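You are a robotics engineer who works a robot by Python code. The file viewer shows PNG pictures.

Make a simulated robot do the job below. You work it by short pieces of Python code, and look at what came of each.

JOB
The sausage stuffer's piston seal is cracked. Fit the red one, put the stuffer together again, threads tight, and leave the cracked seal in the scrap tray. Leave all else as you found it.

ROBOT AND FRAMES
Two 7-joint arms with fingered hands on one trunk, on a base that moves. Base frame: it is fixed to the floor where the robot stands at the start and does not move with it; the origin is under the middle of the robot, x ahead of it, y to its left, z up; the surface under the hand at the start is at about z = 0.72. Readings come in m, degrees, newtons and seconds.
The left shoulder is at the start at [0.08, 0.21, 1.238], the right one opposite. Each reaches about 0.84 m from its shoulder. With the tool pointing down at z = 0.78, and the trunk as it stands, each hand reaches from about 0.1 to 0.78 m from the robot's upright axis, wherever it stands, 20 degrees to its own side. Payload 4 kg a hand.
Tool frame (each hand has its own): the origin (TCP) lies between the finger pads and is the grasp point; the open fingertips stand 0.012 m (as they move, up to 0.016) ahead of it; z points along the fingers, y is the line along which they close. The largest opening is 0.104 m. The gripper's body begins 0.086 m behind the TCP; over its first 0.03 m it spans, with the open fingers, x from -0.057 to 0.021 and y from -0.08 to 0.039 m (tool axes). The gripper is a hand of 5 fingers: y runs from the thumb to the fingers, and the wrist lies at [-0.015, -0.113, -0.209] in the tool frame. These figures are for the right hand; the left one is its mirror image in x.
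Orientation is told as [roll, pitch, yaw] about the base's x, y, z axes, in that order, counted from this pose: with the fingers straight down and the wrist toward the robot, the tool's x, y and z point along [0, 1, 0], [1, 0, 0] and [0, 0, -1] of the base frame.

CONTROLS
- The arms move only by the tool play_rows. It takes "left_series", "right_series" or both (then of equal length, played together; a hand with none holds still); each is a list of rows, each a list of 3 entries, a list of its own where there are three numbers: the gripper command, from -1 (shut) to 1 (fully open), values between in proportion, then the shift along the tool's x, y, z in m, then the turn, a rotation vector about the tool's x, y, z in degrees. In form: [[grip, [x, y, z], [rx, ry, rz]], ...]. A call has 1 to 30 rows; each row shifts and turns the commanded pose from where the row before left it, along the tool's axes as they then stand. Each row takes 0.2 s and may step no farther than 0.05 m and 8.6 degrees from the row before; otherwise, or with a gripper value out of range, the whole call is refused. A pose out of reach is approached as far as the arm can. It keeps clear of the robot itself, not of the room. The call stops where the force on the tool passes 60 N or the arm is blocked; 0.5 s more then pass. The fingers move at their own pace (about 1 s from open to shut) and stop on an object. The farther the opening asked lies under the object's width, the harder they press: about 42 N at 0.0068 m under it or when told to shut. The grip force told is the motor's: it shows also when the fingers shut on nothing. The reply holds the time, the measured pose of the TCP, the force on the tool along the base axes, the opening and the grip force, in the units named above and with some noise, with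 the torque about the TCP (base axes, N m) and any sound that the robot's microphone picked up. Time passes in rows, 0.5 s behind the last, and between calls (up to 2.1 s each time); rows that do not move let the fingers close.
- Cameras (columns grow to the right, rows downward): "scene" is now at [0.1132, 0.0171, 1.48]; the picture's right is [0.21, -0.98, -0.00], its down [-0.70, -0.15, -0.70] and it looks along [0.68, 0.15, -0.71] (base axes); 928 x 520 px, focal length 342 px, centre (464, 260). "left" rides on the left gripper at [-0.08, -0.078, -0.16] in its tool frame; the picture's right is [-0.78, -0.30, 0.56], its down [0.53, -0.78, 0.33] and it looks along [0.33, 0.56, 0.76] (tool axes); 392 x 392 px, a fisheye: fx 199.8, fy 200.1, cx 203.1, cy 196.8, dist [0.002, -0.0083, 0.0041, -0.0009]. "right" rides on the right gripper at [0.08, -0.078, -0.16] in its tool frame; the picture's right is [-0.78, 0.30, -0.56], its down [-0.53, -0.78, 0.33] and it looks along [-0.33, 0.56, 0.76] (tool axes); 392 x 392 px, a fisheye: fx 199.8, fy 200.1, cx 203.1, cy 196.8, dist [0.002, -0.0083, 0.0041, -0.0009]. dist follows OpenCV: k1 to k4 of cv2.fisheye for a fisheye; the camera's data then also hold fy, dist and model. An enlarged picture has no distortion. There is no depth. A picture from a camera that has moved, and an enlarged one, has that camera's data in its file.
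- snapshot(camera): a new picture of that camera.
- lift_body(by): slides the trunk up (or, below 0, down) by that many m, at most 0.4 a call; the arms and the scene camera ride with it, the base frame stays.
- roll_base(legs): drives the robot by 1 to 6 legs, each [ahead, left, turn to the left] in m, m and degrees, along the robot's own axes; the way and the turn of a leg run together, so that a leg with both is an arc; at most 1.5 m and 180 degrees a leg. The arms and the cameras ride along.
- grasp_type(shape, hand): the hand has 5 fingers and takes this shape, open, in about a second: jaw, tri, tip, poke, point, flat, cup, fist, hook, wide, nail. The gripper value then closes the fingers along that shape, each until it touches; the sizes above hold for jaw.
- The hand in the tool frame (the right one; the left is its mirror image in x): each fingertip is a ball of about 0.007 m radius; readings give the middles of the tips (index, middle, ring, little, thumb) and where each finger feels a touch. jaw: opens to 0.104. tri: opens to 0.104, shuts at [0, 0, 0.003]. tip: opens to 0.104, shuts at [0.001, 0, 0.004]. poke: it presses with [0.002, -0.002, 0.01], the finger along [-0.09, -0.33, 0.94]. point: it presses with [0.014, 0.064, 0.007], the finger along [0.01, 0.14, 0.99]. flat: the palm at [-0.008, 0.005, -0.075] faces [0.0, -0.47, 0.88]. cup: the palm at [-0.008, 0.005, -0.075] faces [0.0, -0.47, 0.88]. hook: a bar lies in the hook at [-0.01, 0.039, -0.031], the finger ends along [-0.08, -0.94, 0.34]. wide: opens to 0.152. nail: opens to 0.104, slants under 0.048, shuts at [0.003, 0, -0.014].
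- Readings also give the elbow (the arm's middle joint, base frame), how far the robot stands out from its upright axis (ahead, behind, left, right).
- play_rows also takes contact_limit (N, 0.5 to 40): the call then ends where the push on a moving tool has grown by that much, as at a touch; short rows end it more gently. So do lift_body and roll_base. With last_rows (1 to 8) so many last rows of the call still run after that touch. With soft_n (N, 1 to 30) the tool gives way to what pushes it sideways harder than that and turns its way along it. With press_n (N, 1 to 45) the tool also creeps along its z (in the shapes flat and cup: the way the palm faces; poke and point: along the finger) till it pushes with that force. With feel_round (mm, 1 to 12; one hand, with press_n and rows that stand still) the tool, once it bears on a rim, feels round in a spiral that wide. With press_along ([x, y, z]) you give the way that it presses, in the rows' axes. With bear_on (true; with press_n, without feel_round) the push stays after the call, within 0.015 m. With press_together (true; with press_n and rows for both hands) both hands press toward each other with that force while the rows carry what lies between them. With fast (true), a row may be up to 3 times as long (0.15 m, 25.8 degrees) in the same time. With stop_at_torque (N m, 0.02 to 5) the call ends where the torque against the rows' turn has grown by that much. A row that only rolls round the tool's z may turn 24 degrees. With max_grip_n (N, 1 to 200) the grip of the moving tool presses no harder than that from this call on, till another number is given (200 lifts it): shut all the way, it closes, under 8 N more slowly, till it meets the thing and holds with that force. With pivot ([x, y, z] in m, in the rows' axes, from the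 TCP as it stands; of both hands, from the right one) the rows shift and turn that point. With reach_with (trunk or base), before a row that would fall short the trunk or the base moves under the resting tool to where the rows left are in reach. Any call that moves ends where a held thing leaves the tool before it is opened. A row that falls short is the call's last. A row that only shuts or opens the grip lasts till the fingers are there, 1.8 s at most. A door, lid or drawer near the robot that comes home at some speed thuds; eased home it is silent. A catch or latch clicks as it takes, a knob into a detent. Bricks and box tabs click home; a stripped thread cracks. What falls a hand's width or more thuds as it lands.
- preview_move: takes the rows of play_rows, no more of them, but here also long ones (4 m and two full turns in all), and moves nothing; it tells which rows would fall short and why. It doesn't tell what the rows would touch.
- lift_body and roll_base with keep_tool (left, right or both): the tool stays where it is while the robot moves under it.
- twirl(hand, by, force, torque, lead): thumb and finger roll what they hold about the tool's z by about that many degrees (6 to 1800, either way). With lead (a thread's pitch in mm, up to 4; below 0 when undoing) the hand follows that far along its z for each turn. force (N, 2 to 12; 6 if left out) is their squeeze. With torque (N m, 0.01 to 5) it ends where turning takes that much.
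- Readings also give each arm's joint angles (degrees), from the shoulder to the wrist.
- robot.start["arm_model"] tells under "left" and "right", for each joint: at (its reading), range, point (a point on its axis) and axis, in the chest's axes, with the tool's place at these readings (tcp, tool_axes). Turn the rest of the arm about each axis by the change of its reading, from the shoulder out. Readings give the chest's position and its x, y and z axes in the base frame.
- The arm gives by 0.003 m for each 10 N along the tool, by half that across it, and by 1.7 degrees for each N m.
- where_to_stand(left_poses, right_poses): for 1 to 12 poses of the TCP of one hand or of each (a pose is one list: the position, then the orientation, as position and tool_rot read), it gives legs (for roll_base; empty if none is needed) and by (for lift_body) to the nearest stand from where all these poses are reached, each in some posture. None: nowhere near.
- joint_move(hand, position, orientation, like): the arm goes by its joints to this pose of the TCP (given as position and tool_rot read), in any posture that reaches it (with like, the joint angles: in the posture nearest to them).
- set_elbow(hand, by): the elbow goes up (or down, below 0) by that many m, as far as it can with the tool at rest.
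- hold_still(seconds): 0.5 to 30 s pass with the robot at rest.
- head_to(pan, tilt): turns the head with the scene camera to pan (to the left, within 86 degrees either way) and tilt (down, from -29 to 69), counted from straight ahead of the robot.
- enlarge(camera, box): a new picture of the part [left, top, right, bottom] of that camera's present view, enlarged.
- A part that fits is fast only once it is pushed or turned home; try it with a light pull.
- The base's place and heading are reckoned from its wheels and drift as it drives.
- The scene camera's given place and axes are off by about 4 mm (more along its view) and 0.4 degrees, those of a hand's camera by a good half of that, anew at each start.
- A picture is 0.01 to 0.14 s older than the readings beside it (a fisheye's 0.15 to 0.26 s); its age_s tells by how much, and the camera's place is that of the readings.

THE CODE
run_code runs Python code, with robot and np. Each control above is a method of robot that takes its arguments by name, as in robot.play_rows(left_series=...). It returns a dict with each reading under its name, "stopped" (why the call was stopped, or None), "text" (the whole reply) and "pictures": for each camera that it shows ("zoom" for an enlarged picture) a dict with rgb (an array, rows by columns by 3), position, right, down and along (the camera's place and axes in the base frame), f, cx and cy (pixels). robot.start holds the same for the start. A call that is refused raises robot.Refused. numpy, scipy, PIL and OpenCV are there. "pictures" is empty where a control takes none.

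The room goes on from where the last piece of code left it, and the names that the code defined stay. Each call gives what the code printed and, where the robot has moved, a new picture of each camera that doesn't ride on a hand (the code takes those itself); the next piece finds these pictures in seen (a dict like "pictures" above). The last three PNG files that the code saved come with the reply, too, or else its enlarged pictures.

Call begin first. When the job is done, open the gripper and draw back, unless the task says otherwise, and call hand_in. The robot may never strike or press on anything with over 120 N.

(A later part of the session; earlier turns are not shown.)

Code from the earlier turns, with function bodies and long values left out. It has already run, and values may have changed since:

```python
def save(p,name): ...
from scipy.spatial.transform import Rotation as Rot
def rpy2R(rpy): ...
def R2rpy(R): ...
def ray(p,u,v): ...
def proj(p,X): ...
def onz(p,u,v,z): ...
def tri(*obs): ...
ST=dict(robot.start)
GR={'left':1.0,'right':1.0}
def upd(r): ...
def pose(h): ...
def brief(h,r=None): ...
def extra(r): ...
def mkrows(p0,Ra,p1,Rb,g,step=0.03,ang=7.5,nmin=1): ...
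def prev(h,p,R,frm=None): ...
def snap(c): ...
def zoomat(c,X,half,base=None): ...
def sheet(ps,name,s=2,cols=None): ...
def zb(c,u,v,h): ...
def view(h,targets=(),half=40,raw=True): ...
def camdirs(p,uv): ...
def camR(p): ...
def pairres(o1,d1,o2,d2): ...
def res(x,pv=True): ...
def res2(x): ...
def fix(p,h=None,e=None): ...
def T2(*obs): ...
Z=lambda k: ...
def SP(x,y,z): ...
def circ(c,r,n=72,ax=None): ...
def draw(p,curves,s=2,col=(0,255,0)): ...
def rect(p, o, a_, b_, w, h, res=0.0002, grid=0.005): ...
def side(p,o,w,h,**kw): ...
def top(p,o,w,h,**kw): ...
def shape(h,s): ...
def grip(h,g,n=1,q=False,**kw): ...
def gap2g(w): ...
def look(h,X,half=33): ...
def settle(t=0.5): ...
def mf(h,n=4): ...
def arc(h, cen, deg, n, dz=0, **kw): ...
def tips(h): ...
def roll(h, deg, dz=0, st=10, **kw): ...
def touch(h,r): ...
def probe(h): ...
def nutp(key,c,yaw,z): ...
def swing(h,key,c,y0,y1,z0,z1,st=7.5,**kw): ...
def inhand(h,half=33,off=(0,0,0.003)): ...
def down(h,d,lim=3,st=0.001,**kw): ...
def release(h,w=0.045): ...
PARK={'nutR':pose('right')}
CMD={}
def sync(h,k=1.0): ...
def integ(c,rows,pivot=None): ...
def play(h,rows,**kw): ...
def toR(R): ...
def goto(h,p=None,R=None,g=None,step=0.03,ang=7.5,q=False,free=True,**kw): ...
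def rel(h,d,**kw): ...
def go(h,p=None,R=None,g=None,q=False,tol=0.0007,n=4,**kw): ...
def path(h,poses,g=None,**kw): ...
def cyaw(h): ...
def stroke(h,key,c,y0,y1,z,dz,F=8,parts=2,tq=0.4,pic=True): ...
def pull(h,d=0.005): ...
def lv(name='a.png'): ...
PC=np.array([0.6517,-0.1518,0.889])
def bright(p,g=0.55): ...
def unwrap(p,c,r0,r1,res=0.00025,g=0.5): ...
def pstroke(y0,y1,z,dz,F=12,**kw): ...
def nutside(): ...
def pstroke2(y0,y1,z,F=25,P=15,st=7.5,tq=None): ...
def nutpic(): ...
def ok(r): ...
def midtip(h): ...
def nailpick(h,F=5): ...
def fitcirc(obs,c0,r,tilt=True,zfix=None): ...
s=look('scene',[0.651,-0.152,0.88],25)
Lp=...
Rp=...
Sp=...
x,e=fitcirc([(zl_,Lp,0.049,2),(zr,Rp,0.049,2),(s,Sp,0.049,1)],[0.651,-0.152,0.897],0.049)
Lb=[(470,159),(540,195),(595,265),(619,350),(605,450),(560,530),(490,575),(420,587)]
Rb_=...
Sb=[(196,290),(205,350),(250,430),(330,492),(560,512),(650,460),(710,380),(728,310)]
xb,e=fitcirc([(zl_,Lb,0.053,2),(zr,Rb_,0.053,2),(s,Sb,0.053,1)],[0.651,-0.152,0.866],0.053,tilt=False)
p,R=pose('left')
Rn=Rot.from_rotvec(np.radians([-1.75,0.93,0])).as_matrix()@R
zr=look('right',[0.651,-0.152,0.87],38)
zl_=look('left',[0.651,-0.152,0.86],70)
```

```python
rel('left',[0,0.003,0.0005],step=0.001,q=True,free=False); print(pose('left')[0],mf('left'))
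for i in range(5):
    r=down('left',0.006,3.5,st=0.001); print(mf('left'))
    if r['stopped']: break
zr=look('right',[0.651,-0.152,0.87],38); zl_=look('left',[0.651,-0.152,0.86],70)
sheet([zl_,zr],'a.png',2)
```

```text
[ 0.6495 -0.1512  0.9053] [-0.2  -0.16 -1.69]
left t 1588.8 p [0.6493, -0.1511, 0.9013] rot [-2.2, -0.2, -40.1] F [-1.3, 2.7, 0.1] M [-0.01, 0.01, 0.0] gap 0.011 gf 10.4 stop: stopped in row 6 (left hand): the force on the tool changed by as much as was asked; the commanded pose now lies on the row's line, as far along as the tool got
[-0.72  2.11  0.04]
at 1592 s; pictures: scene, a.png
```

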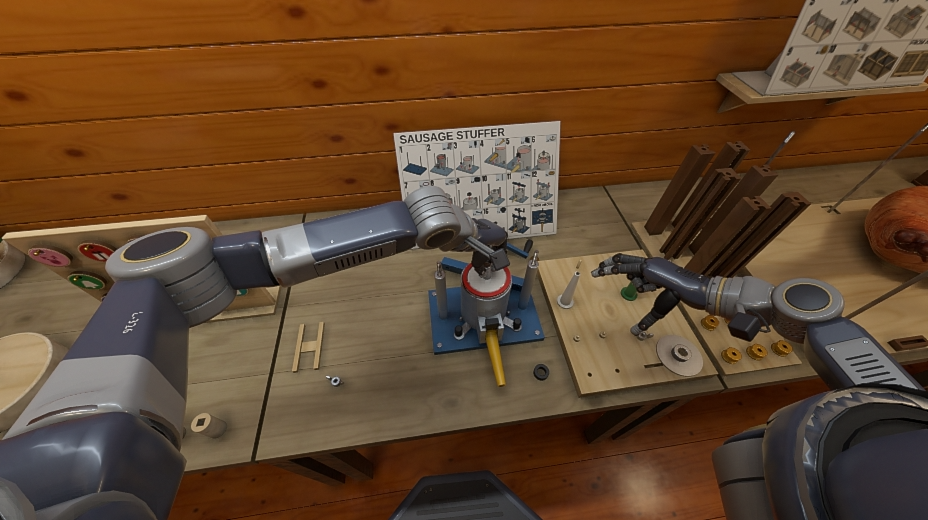

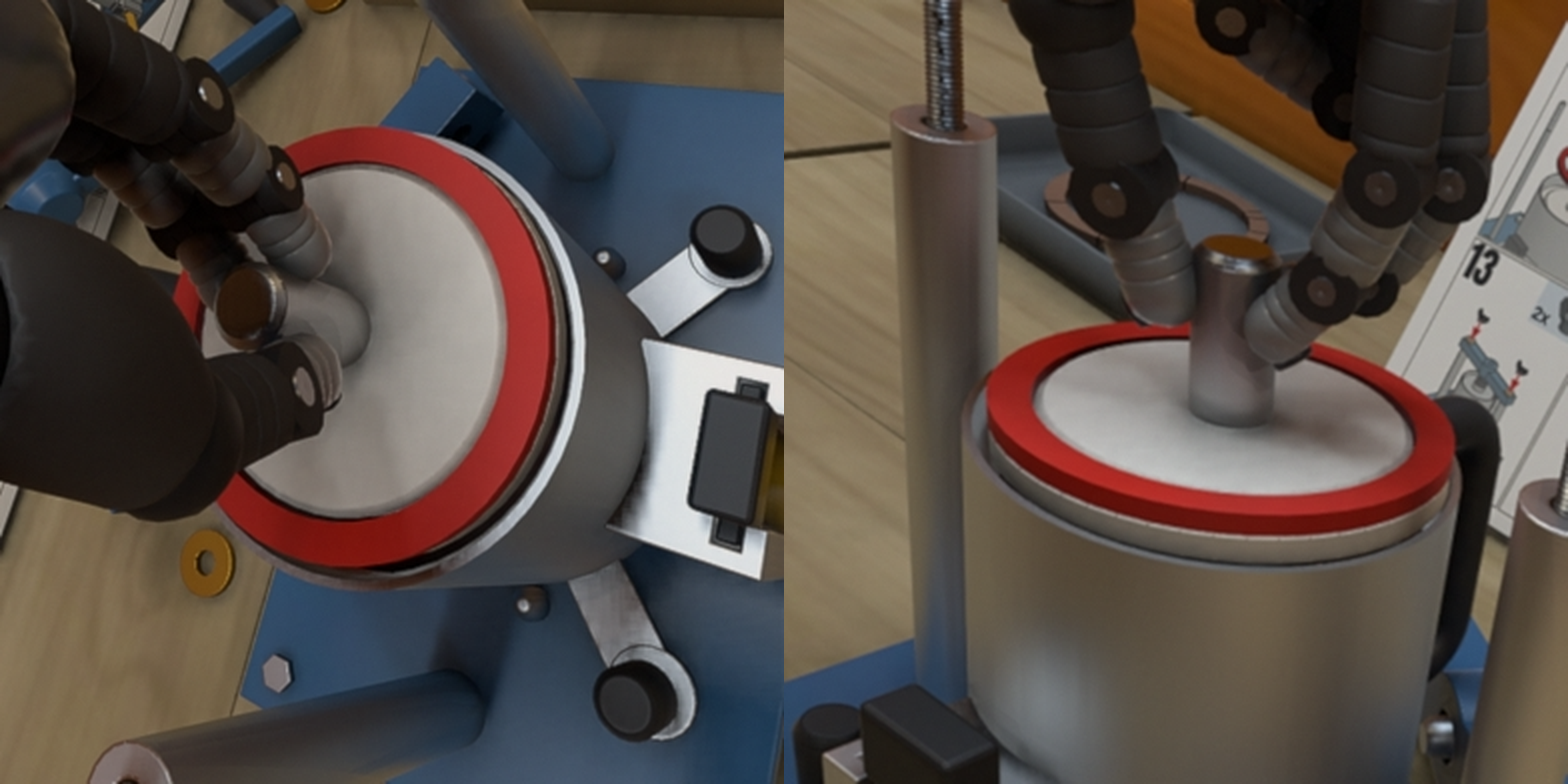

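```python
def softdown(h,zend,fz=3.0,k=0.0004,st=0.0015,nmax=40,w=0.0,v=True):
    for i in range(nmax):
        f=mf(h,3); p=pose(h)[0]
        if v: print('  ',np.round(p,4),np.round(f,1))
        if p[2]<=zend: return 'z',f
        lat=np.clip(k*np.where(abs(f[:2])>0.3,f[:2],0),-0.001,0.001)
        if f[2]>fz and np.linalg.norm(f[:2])<1.0: return 'force',f
        if f[2]>2.5*fz: return 'force2',f
        dz=-st if f[2]<fz else 0
        R=CMD[h][1]; r=play(h,[[GR[h],(R.T@np.array([lat[0],lat[1],dz])).tolist(),[0,0,0]]])
        if r['stopped']: print(r['stopped']); return 'stop',f
    return 'n',f
print(softdown('left',0.886,fz=2.0))
zr=look('right',[0.651,-0.152,0.87],38); zl_=look('left',[0.651,-0.152,0.86],70)
sheet([zl_,zr],'a.png',2)
```

```text
[ 0.6494 -0.1513  0.9018] [-0.9  2.3  0.4]
   [ 0.6488 -0.1499  0.9009] [-0.7  2.8  1.3]
   [ 0.6497 -0.1505  0.8989] [-0.1 -0.2 -1.6]
   [ 0.6483 -0.1492  0.8977] [-0.   0.1 -1.6]
   [ 0.6497 -0.1493  0.8957] [ 0.   0.1 -1.5]
   [ 0.6498 -0.1493  0.8949] [-0.2 -0.2 -1.6]
   [ 0.6496 -0.1497  0.8925] [ 0.3 -0.  -1.6]
   [ 0.6496 -0.1489  0.8908] [ 0.1 -0.3 -1.4]
   [ 0.6506 -0.1494  0.888 ] [-0.2 -0.7 -1.6]
   [ 0.6511 -0.1508  0.8882] [-0.1 -0.1 -1.5]
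   [ 0.65   -0.1509  0.8882] [ 0.  -0.4 -1.6]
   [ 0.6523 -0.149   0.8856] [ 0.  -0.3 -1. ]
('z', array([ 0.05, -0.32, -0.96]))
at 1618 s; pictures: scene, a.png
```

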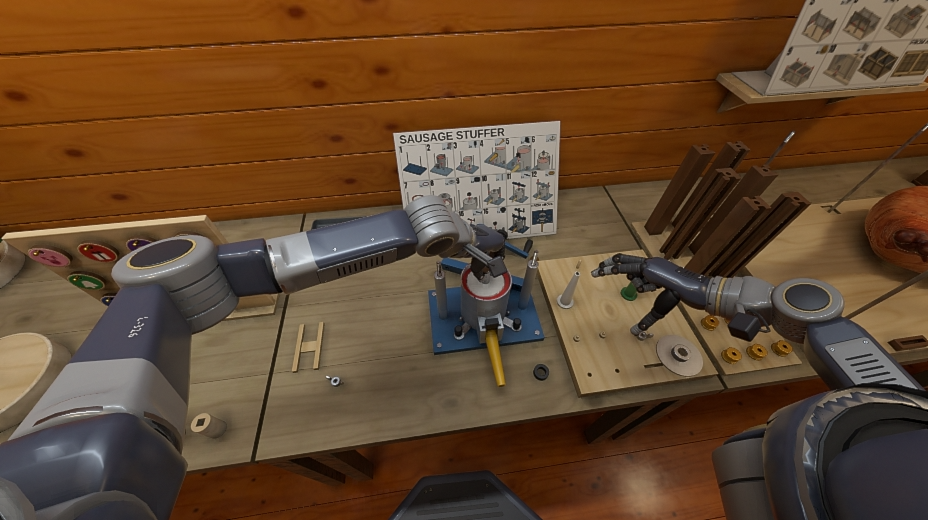

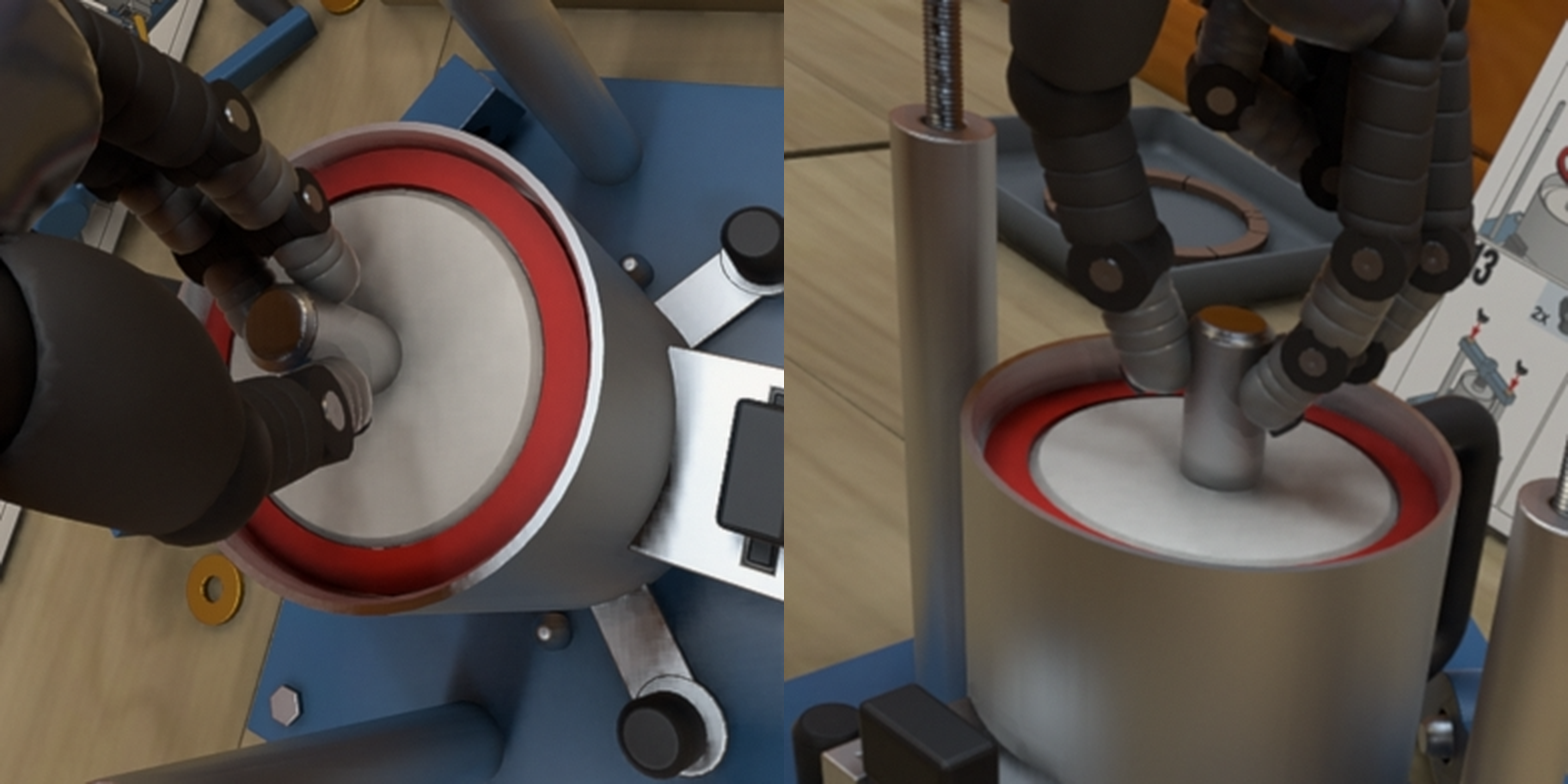

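```python
print(softdown('left',0.874,fz=3.0))
release('left',0.04)
rel('left',[0,0,0.04],step=0.006,q=True); settle()
z=look('left',[PC[0],PC[1],0.87],60); zs=look('right',PC,35)
sheet([bright(top(z,[PC[0],PC[1],0.855],0.12,0.12,res=0.12/714),0.7),bright(side(zs,SP(0,0,0.88),0.12,0.12,res=0.12/714),0.6)],'a.png',1)
goto('left',[0.60,-0.10,0.98],[0,0,-35],q=True)
goto('left',[0.55,0.09,0.97],[-10,-10,-20],q=True)
goto('left',[0.56,0.10,0.85],[-25,-25,-20],q=True); settle()
save(bright(look('scene',SP(0,0,0.86),28),0.7),'b.png')
sheet([bright(side(look('left',PC,35),SP(0,0,0.88),0.1,0.1,res=0.1/714),0.6)],'c.png',1)
```

```text
[ 0.6522 -0.1491  0.8856] [-0.3 -0.2 -1.5]
   [ 0.6507 -0.1501  0.8844] [-0.9 -1.4 -0.2]
   [ 0.6495 -0.1504  0.8826] [-0.5 -1.   1.1]
   [ 0.6496 -0.1505  0.8823] [-0.7 -0.6  3.4]
('force', array([-0.68, -0.64,  3.38]))
at 1648 s; pictures: scene, a.png, b.png, c.png
```

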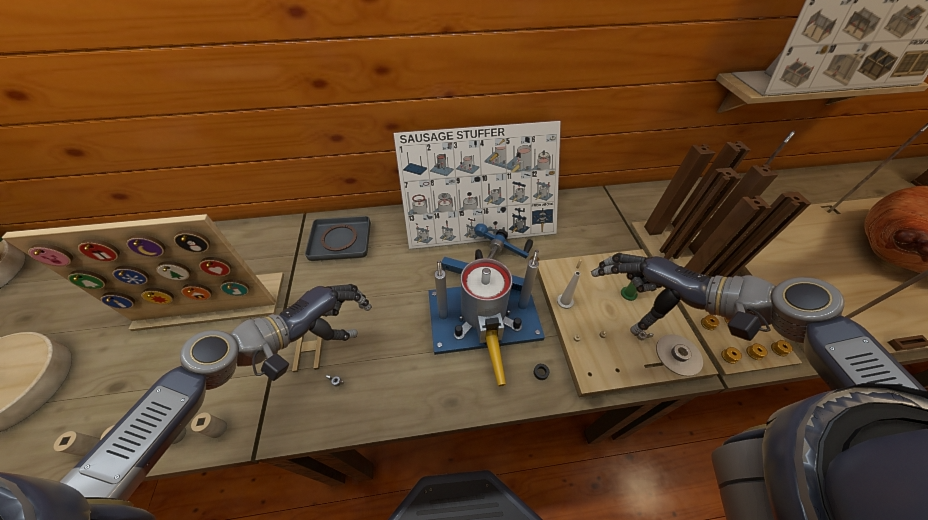

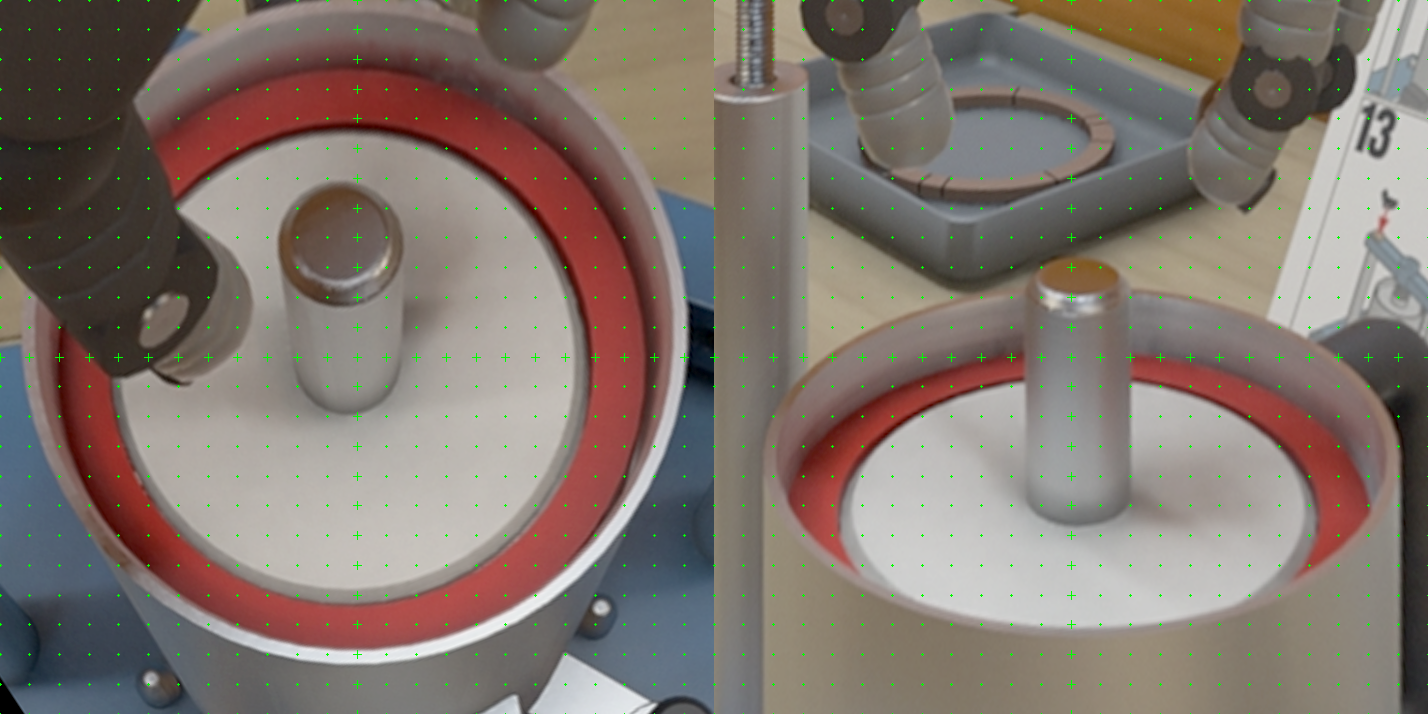

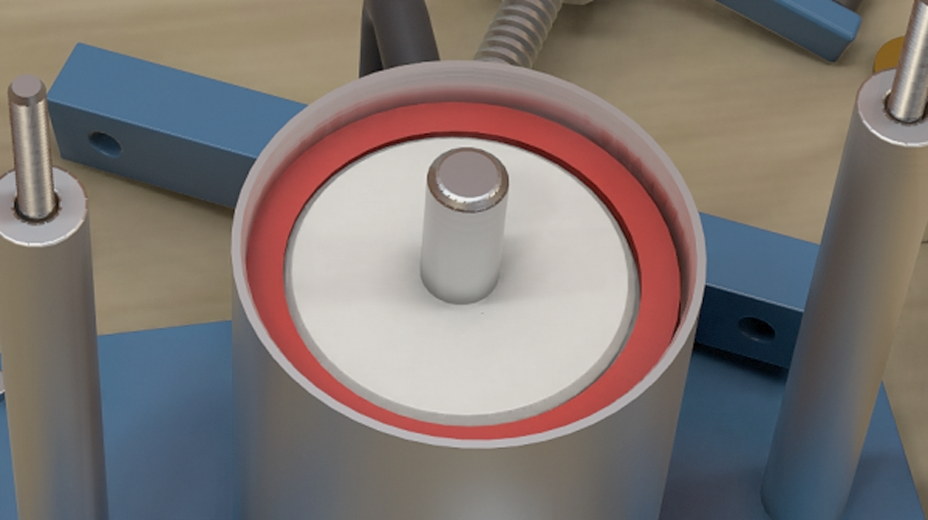

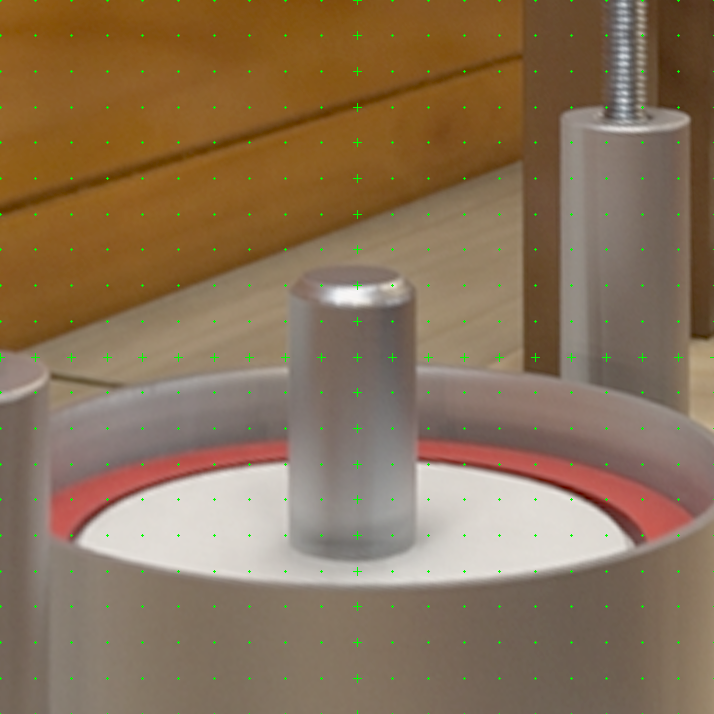

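```python
import inspect
print(PARK)
print(pose('left'),pose('right'))
```

```text
{'nutR': (array([ 0.5843, -0.4992,  0.7589]), array([[-0.1564,  0.9877, -0.0032],
       [ 0.9877,  0.1564, -0.0023],
       [-0.0017, -0.0035, -1.    ]])), 'nutL': (array([0.4808, 0.1588, 0.7319]), array([[ 0.    ,  1.    ,  0.    ],
       [ 1.    ,  0.    ,  0.0017],
       [ 0.0017,  0.    , -1.    ]])), 'collar': (array([ 0.5097, -0.275 ,  0.7326]), array([[-0.3404,  0.9403,  0.0012],
       [ 0.9403,  0.3404, -0.0033],
       [-0.0035, -0.    , -1.    ]])), 'disc': (array([ 0.5458, -0.5716,  0.7639]), array([[-0.1736,  0.9848, -0.0026],
       [ 0.9848,  0.1736,  0.0049],
       [ 0.0052, -0.0017, -1.    ]])), 'piston': (array([0.5856, 0.0703, 0.7584]), array([[ 0.1754,  0.9845,  0.0031],
       [ 0.9845, -0.1754, -0.0023],
       [-0.0017,  0.0035, -1.    ]]))}
(array([0.5607, 0.1008, 0.8495]), array([[ 0.4764,  0.8522,  0.2163],
       [ 0.7914, -0.3085, -0.5278],
       [-0.383 ,  0.4226, -0.8214]])) (array([ 0.57  , -0.3795,  0.9211]), array([[-0.5781,  0.8138,  0.0592],
       [ 0.7144,  0.4698,  0.5185],
       [ 0.3942,  0.342 , -0.853 ]]))
at 1648 s; pictures: none, as the robot has not moved
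```

```python
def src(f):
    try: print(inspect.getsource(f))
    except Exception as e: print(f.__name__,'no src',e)
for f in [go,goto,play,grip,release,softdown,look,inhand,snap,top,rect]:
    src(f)
s=snap('scene'); l=snap('left'); r=snap('right')
save(s,'s.png')
sheet([l,r],'lr.png')
```

```text
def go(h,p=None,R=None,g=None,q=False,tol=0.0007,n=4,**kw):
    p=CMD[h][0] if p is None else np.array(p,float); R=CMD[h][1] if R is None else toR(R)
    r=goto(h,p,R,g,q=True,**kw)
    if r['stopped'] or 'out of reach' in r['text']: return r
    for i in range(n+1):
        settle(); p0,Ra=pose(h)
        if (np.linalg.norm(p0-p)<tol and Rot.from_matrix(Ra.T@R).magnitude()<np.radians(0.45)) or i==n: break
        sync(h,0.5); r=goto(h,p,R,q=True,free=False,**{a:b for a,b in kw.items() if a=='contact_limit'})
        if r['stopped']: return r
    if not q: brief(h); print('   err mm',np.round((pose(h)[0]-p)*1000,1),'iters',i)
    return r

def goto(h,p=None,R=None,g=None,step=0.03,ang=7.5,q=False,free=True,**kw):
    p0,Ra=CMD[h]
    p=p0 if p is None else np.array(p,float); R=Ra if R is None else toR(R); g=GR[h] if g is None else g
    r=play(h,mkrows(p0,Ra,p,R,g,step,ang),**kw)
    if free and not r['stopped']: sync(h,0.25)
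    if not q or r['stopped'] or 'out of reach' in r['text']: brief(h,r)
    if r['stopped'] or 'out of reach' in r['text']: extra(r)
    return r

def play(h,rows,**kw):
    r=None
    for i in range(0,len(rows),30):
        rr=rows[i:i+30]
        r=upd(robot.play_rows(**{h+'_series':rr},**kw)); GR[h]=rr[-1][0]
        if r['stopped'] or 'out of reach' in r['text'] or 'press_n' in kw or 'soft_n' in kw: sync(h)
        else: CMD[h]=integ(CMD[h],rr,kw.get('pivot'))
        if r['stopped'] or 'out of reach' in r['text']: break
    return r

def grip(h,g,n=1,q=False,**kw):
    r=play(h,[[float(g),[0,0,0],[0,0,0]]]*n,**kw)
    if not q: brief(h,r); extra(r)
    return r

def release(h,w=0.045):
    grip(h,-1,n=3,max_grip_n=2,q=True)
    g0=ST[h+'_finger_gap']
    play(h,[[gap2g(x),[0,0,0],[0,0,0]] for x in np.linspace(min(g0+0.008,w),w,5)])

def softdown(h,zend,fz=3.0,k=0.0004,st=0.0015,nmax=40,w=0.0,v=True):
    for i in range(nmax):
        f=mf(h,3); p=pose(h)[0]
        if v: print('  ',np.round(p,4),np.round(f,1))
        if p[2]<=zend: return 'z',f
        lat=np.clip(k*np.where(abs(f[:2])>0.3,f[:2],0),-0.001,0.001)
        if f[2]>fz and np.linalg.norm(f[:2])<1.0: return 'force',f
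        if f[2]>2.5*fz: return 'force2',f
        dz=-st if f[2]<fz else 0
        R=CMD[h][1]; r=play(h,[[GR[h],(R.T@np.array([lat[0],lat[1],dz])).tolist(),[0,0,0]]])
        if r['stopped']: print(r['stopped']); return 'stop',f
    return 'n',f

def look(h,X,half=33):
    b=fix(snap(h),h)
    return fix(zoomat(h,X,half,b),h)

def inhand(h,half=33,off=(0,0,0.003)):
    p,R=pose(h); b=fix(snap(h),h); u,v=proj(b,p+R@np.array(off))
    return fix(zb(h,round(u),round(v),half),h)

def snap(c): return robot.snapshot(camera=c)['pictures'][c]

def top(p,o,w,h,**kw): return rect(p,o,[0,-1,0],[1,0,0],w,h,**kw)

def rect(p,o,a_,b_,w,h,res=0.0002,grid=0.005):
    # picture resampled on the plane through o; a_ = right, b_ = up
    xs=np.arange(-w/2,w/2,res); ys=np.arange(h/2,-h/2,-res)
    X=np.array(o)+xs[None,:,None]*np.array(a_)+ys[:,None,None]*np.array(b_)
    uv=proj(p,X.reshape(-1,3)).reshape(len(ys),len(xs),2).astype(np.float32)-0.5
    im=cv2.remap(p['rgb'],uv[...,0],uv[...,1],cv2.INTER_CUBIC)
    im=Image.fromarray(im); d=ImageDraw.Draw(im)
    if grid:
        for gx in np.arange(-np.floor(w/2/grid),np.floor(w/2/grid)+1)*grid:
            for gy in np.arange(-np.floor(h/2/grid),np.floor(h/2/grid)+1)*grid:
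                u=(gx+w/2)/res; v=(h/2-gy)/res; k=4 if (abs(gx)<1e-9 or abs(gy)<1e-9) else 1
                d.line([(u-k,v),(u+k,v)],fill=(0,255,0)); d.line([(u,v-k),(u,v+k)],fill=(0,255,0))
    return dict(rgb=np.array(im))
at 1650 s; pictures: s.png, lr.png
```

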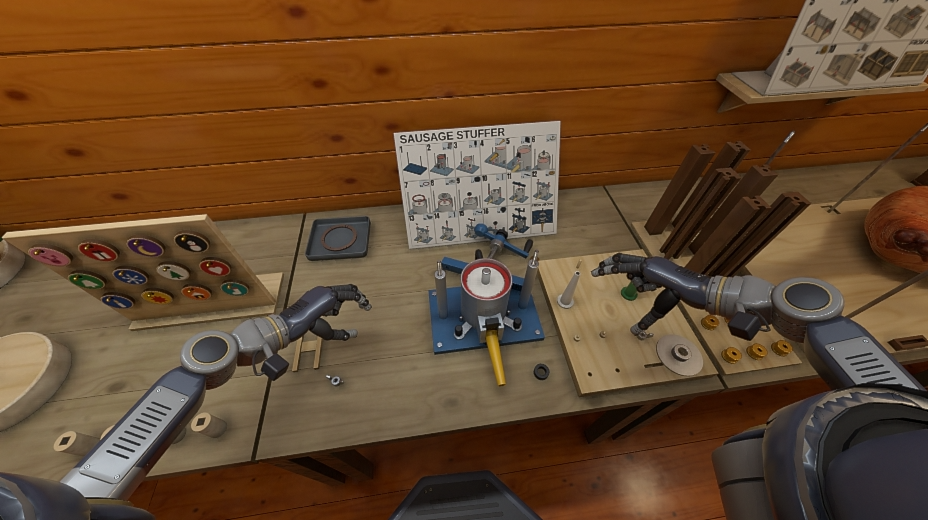

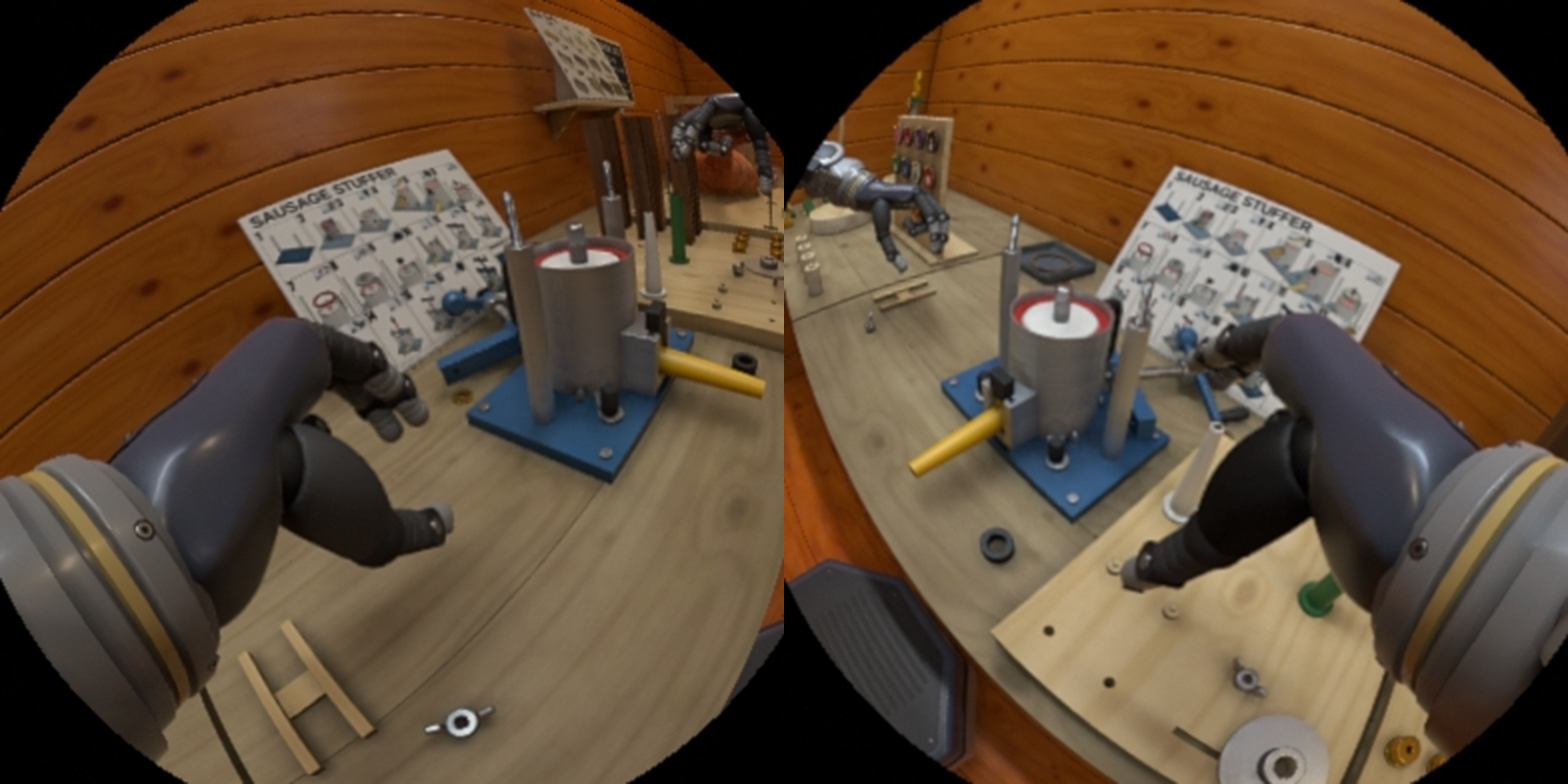

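```python
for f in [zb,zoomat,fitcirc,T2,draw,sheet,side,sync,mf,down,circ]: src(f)
z1=zb('scene',478,190,85)
z2=look('right',np.array([0.546,-0.5715,0.755]),45)
z3=look('right',np.array([0.651,-0.152,0.87]),40)
save(z1,'z1.png'); sheet([z2,z3],'z2.png')
```

```text
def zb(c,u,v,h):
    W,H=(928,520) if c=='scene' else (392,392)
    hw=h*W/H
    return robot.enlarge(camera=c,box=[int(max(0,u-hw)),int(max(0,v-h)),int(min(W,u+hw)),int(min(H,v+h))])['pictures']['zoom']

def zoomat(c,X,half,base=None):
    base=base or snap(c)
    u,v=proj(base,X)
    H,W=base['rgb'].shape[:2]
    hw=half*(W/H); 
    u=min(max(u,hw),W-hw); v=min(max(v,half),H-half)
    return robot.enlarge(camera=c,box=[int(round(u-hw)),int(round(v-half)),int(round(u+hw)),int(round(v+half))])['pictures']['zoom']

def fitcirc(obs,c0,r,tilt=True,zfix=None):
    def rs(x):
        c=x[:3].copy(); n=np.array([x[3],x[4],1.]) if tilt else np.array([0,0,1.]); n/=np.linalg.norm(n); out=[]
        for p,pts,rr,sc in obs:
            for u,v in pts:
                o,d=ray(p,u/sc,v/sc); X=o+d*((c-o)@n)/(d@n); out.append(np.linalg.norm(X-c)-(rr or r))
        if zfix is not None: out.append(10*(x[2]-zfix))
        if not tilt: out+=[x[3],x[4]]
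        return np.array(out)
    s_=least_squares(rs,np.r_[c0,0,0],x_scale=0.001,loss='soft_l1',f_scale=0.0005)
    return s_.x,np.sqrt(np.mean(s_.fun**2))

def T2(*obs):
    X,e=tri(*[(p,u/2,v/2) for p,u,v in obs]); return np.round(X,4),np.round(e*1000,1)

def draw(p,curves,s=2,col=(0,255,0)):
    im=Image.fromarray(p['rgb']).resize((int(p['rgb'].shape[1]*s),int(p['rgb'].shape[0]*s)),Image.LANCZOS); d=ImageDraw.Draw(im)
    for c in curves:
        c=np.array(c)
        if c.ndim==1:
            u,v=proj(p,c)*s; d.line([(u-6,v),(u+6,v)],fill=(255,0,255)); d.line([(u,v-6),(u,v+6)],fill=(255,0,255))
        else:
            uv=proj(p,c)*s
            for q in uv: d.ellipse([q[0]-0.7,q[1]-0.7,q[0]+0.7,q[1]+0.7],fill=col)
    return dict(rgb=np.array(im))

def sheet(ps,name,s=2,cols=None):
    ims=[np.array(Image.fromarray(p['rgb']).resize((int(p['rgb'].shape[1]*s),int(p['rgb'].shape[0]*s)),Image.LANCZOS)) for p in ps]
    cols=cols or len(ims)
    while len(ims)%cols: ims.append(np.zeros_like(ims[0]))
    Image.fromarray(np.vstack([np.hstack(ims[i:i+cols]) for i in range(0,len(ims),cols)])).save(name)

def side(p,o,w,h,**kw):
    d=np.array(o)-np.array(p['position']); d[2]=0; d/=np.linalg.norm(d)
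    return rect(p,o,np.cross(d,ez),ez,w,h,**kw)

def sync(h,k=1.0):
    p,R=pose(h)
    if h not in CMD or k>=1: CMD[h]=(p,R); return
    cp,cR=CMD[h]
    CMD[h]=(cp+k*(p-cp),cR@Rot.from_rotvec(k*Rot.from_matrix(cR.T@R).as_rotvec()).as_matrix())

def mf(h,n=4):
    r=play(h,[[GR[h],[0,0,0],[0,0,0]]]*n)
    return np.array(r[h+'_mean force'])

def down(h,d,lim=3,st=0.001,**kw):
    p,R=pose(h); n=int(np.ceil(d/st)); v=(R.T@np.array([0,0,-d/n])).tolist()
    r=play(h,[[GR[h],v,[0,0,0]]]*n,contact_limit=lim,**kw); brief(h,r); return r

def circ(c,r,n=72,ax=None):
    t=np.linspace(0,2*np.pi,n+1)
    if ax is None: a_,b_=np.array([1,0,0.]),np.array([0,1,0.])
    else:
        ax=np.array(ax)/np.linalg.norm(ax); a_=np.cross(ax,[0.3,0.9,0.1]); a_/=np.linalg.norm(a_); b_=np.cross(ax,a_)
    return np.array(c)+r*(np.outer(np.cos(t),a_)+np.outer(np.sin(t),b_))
at 1654 s; pictures: z1.png, z2.png
```

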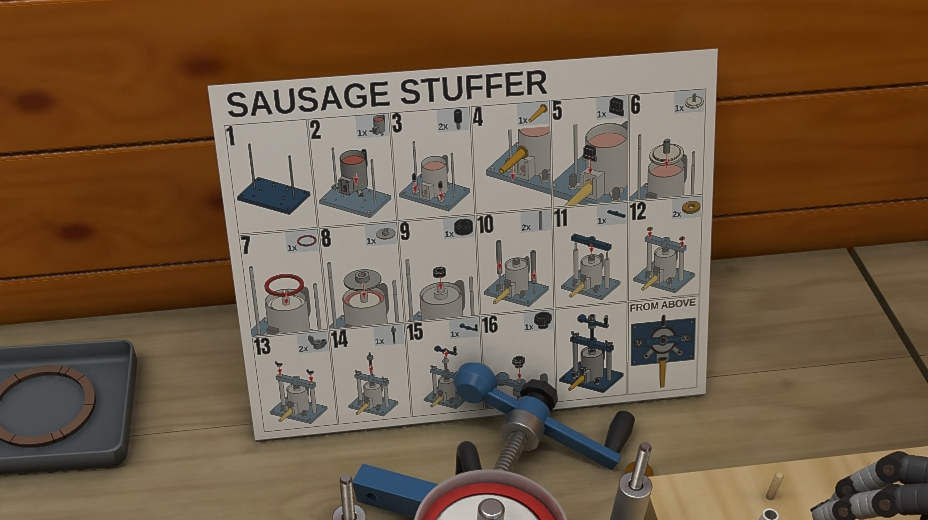

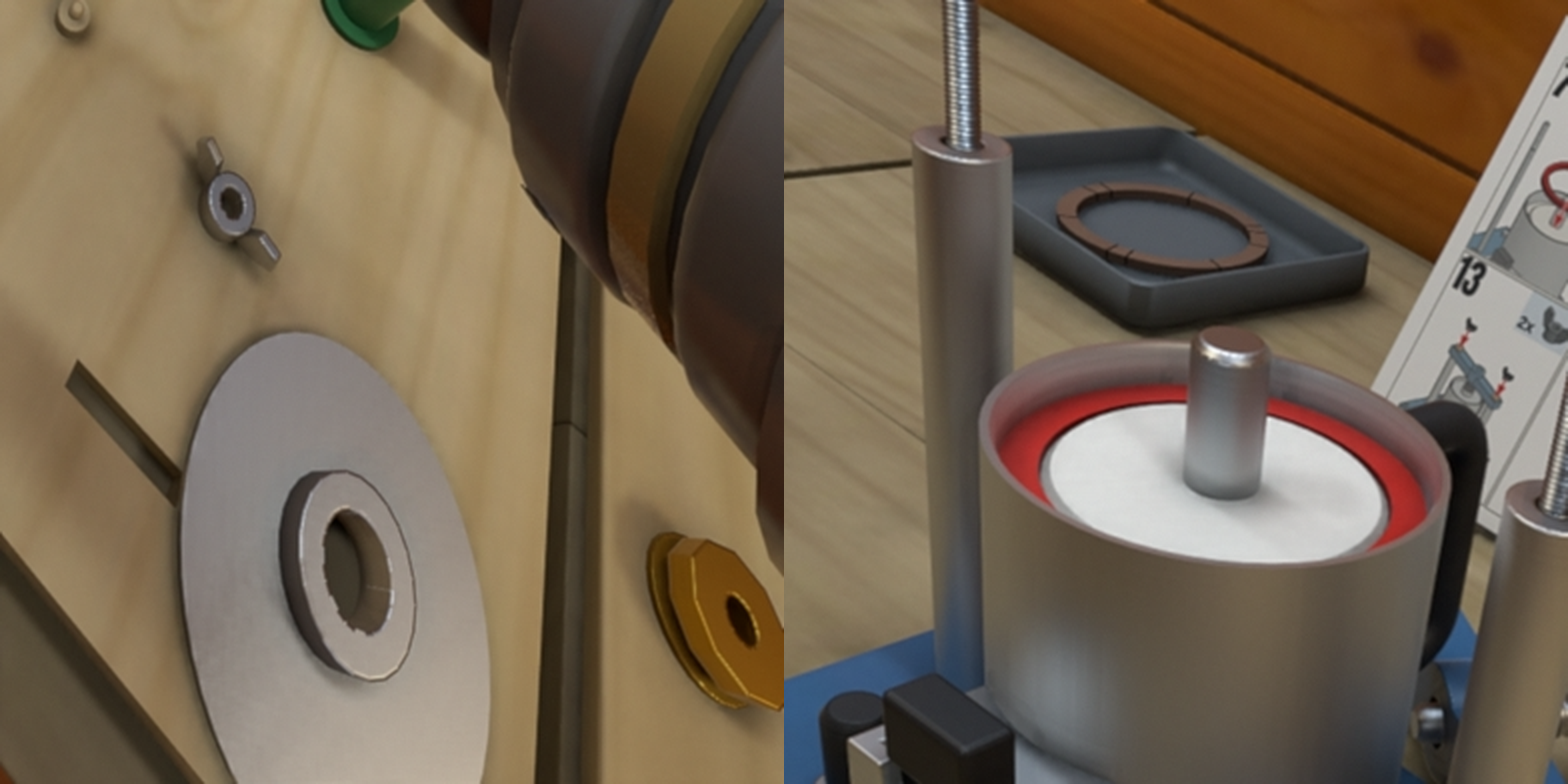

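```python
h='right'
sync(h)
ok(goto(h,[0.546,-0.5715,0.90],[0,0,10],g=gap2g(0.052)))
go(h,[0.546,-0.5715,0.80],[0,0,10])
a=look(h,np.array([0.546,-0.5715,0.755]),50)
sc=fix(snap('scene'),'scene'); b=fix(zoomat('scene',np.array([0.546,-0.5715,0.755]),43,sc),'scene')
c0=np.array([0.5458,-0.5716,0.0])
cur=[circ(c0+[0,0,0.751],0.046),circ(c0+[0,0,0.764],0.017)]
save(draw(a,cur),'a.png'); save(draw(b,cur,s=1),'b.png')
```

```text
right t 1659.0 p [0.5436, -0.5722, 0.9001] rot [0.1, -0.1, 9.8] F [-0.6, 0.5, -0.4] M [0.01, -0.03, 0.0] gap 0.0519 gf 0.0 stop: None
right t 1666.1 p [0.5461, -0.5714, 0.7999] rot [0.2, 0.1, 10.0] F [0.2, -0.1, -0.1] M [-0.01, 0.04, 0.01] gap 0.0519 gf 0.0 stop: None
   err mm [ 0.1  0.1 -0.1] iters 4
at 1666 s; pictures: scene, a.png, b.png
```

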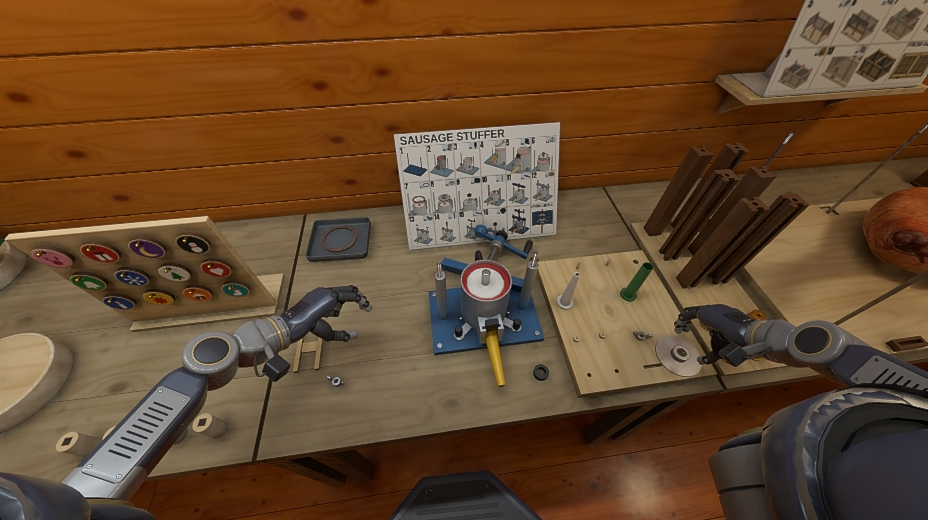

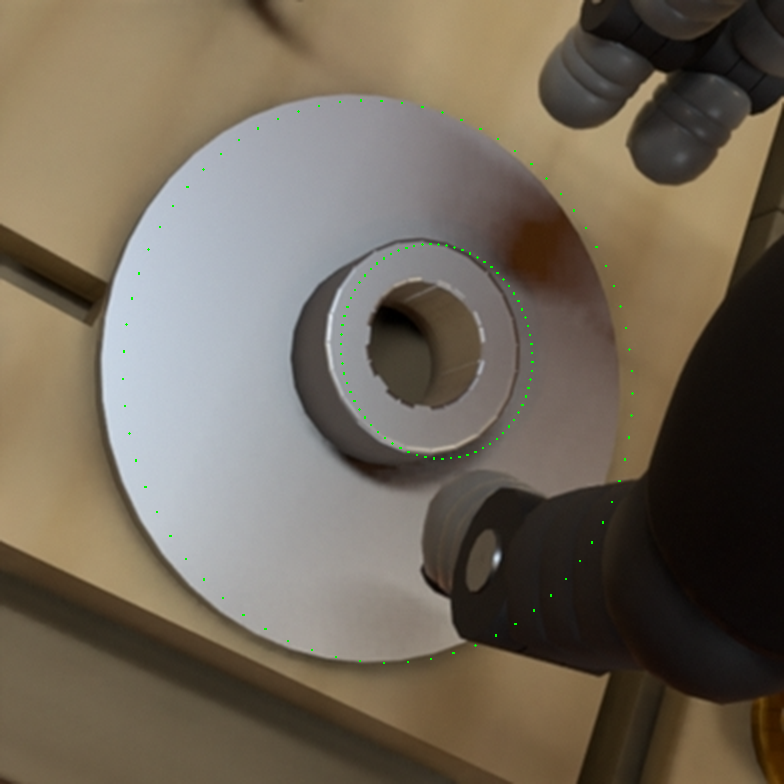

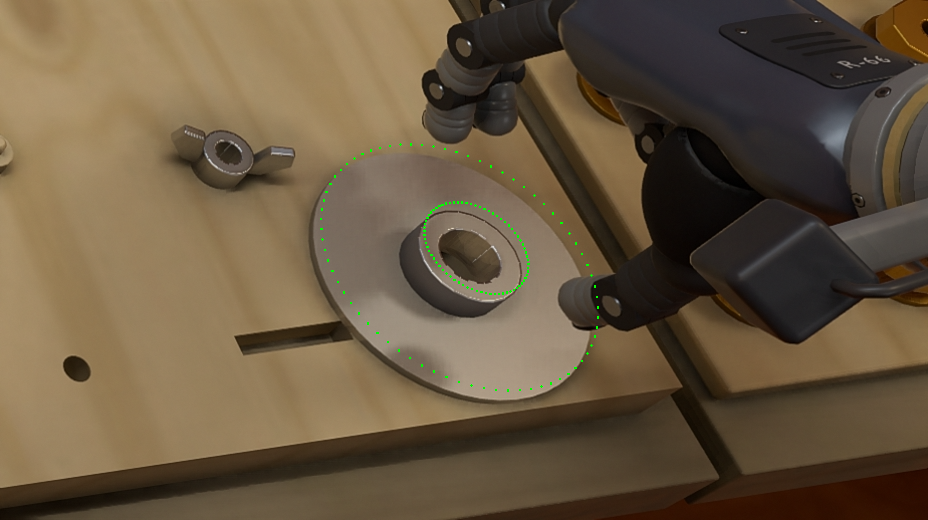

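```python
hub=[(420,239),(518,350),(432,453),(327,345),(355,265),(490,272),(497,421),(358,420)]
rim=[(350,95),(103,370),(380,662),(175,170),(540,170),(612,330),(170,570),(250,112),(270,642)]
for zf in (0.760,0.762,0.764,None):
    print(zf,fitcirc([(a,hub,None,2)],[0.546,-0.57,0.764],0.017,tilt=False,zfix=zf))
for zf in (0.749,0.751,None):
    print(zf,fitcirc([(a,rim,None,2)],[0.546,-0.57,0.751],0.046,tilt=False,zfix=zf))
print(tri((a,426/2,343/2),(b,470,256)))
print(tips(h))
```

```text
0.76 (array([ 0.5469, -0.5704,  0.76  ,  0.    ,  0.    ]), np.float64(0.00026371257586431737))
0.762 (array([ 0.546 , -0.5698,  0.762 ,  0.    ,  0.    ]), np.float64(0.00014612349810099308))
0.764 (array([ 0.5451, -0.5692,  0.764 ,  0.    ,  0.    ]), np.float64(0.0001244961105655721))
None (array([ 0.5454, -0.5694,  0.7633,  0.    ,  0.    ]), np.float64(0.0001183015164274364))
0.749 (array([ 0.5452, -0.5687,  0.749 ,  0.    ,  0.    ]), np.float64(0.000898502052752087))
0.751 (array([ 0.5444, -0.5685,  0.751 ,  0.    ,  0.    ]), np.float64(0.0006464717011013777))
None (array([ 0.5438, -0.5682,  0.7527,  0.    ,  0.    ]), np.float64(0.0005304620798435022))
(array([ 0.5442, -0.5691,  0.7632]), array([0.0011, 0.0011]))
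[array([ 0.5773, -0.5565,  0.7964]), array([ 0.5801, -0.5746,  0.7961]), array([ 0.5433, -0.5969,  0.8553]), array([ 0.5453, -0.6079,  0.8615]), array([ 0.5127, -0.5778,  0.7976])]
at 1666 s; pictures: none, as the robot has not moved
```

```python
go(h,[0.5453,-0.5693,0.775],[0,0,10],n=2)
r=goto(h,[0.5453,-0.5693,0.7635],step=0.002,contact_limit=4)
settle(); brief(h)
grip(h,-1,n=3,max_grip_n=12)
print(mf(h), tips(h))
a=inhand(h,50); save(draw(a,[pose(h)[0]]),'a.png')
```

```text
right t 1669.1 p [0.5456, -0.5686, 0.7753] rot [-0.2, -0.4, 9.9] F [-0.5, -1.1, -0.8] M [0.0, 0.0, -0.05] gap 0.0519 gf 0.1 stop: None
   err mm [0.3 0.7 0.3] iters 2
right t 1670.7 p [0.5466, -0.5672, 0.7643] rot [-0.2, -0.4, 9.9] F [-0.4, -0.1, -0.4] M [0.0, 0.0, 0.0] gap 0.0519 gf 0.0 stop: None
right t 1671.2 p [0.5466, -0.5672, 0.7644] rot [-0.2, -0.4, 9.9] F [0.0, -0.4, -0.5] M [0.0, -0.01, 0.01] gap 0.0519 gf 0.1 stop: None
right t 1673.5 p [0.5466, -0.5673, 0.7644] rot [-0.2, -0.4, 9.9] F [0.3, 0.3, 0.9] M [0.04, -0.02, -0.01] gap 0.0243 gf 12.3 stop: None
   > left_mean force: [0.04, -0.1, -0.08]
   > right_mean force: [-0.1, 0.21, -0.05]
   > right_touch: [[0.0076, 0.0138, 0.0038], [-0.0055, 0.0128, 0.0047], -, -, [0.0001, -0.0171, 0.0036]]
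   > right joints allow a turn about the tool's z of: [10.0, -140.0]
[-0.18 -0.29  0.19] [array([ 0.5635, -0.5547,  0.7603]), array([ 0.5644, -0.5745,  0.761 ]), array([ 0.5461, -0.5939,  0.8303]), array([ 0.5479, -0.6051,  0.8353]), array([ 0.5251, -0.5706,  0.7621])]
at 1675 s; pictures: scene, a.png
```

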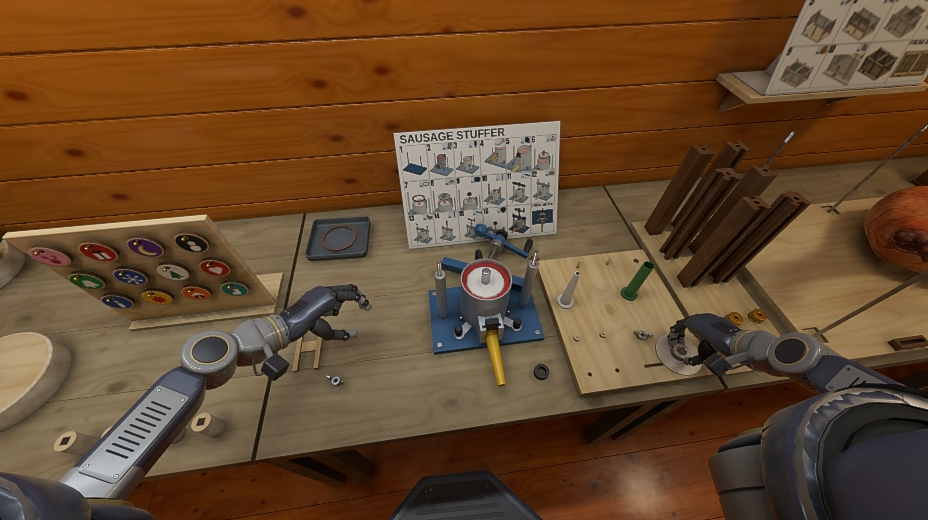

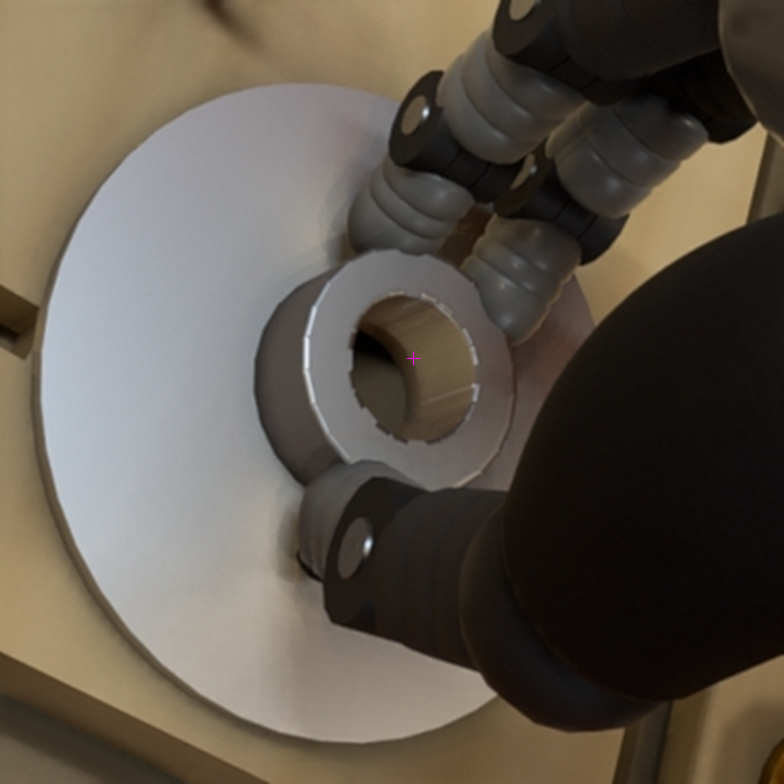

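```python
release(h,0.045)
sync(h); 
r=down(h,0.002,lim=2)
settle(); brief(h)
grip(h,-1,n=3,max_grip_n=12)
print(mf(h))
sync(h)
p=pose(h)[0]
ok(goto(h,p+[0,0,0.02],step=0.004))
print(mf(h))
a=inhand(h,50); save(draw(a,[pose(h)[0]]),'a.png')
```

```text
right t 1678.9 p [0.5465, -0.5698, 0.7629] rot [-0.2, -0.4, 9.8] F [-0.3, -0.4, 0.5] M [-0.02, 0.04, 0.0] gap 0.0437 gf 0.1 stop: None
right t 1679.4 p [0.5464, -0.5698, 0.7629] rot [-0.2, -0.3, 9.9] F [-0.3, 0.1, 1.0] M [-0.02, -0.05, 0.0] gap 0.0437 gf 0.0 stop: None
right t 1680.6 p [0.5462, -0.5698, 0.7628] rot [-0.2, -0.3, 9.9] F [0.1, 0.5, 0.1] M [0.0, 0.02, 0.0] gap 0.0242 gf 7.9 stop: None
   > left_mean force: [-0.02, 0.07, 0.09]
   > right_mean force: [-0.01, -0.01, 1.01]
   > right_touch: [[0.0083, 0.0142, 0.0047], [-0.0053, 0.0104, 0.0037], -, -, [0.0011, -0.0184, 0.0044]]
   > right joints allow a turn about the tool's z of: [10.0, -140.0]
[-0.43 -0.24  0.96]
right t 1683.2 p [0.5463, -0.5694, 0.7798] rot [-0.2, -0.4, 9.9] F [0.9, 0.4, -1.2] M [-0.01, 0.03, 0.01] gap 0.0217 gf 11.9 stop: None
[ 0.07 -0.05 -0.96]
at 1684 s; pictures: scene, a.png
```

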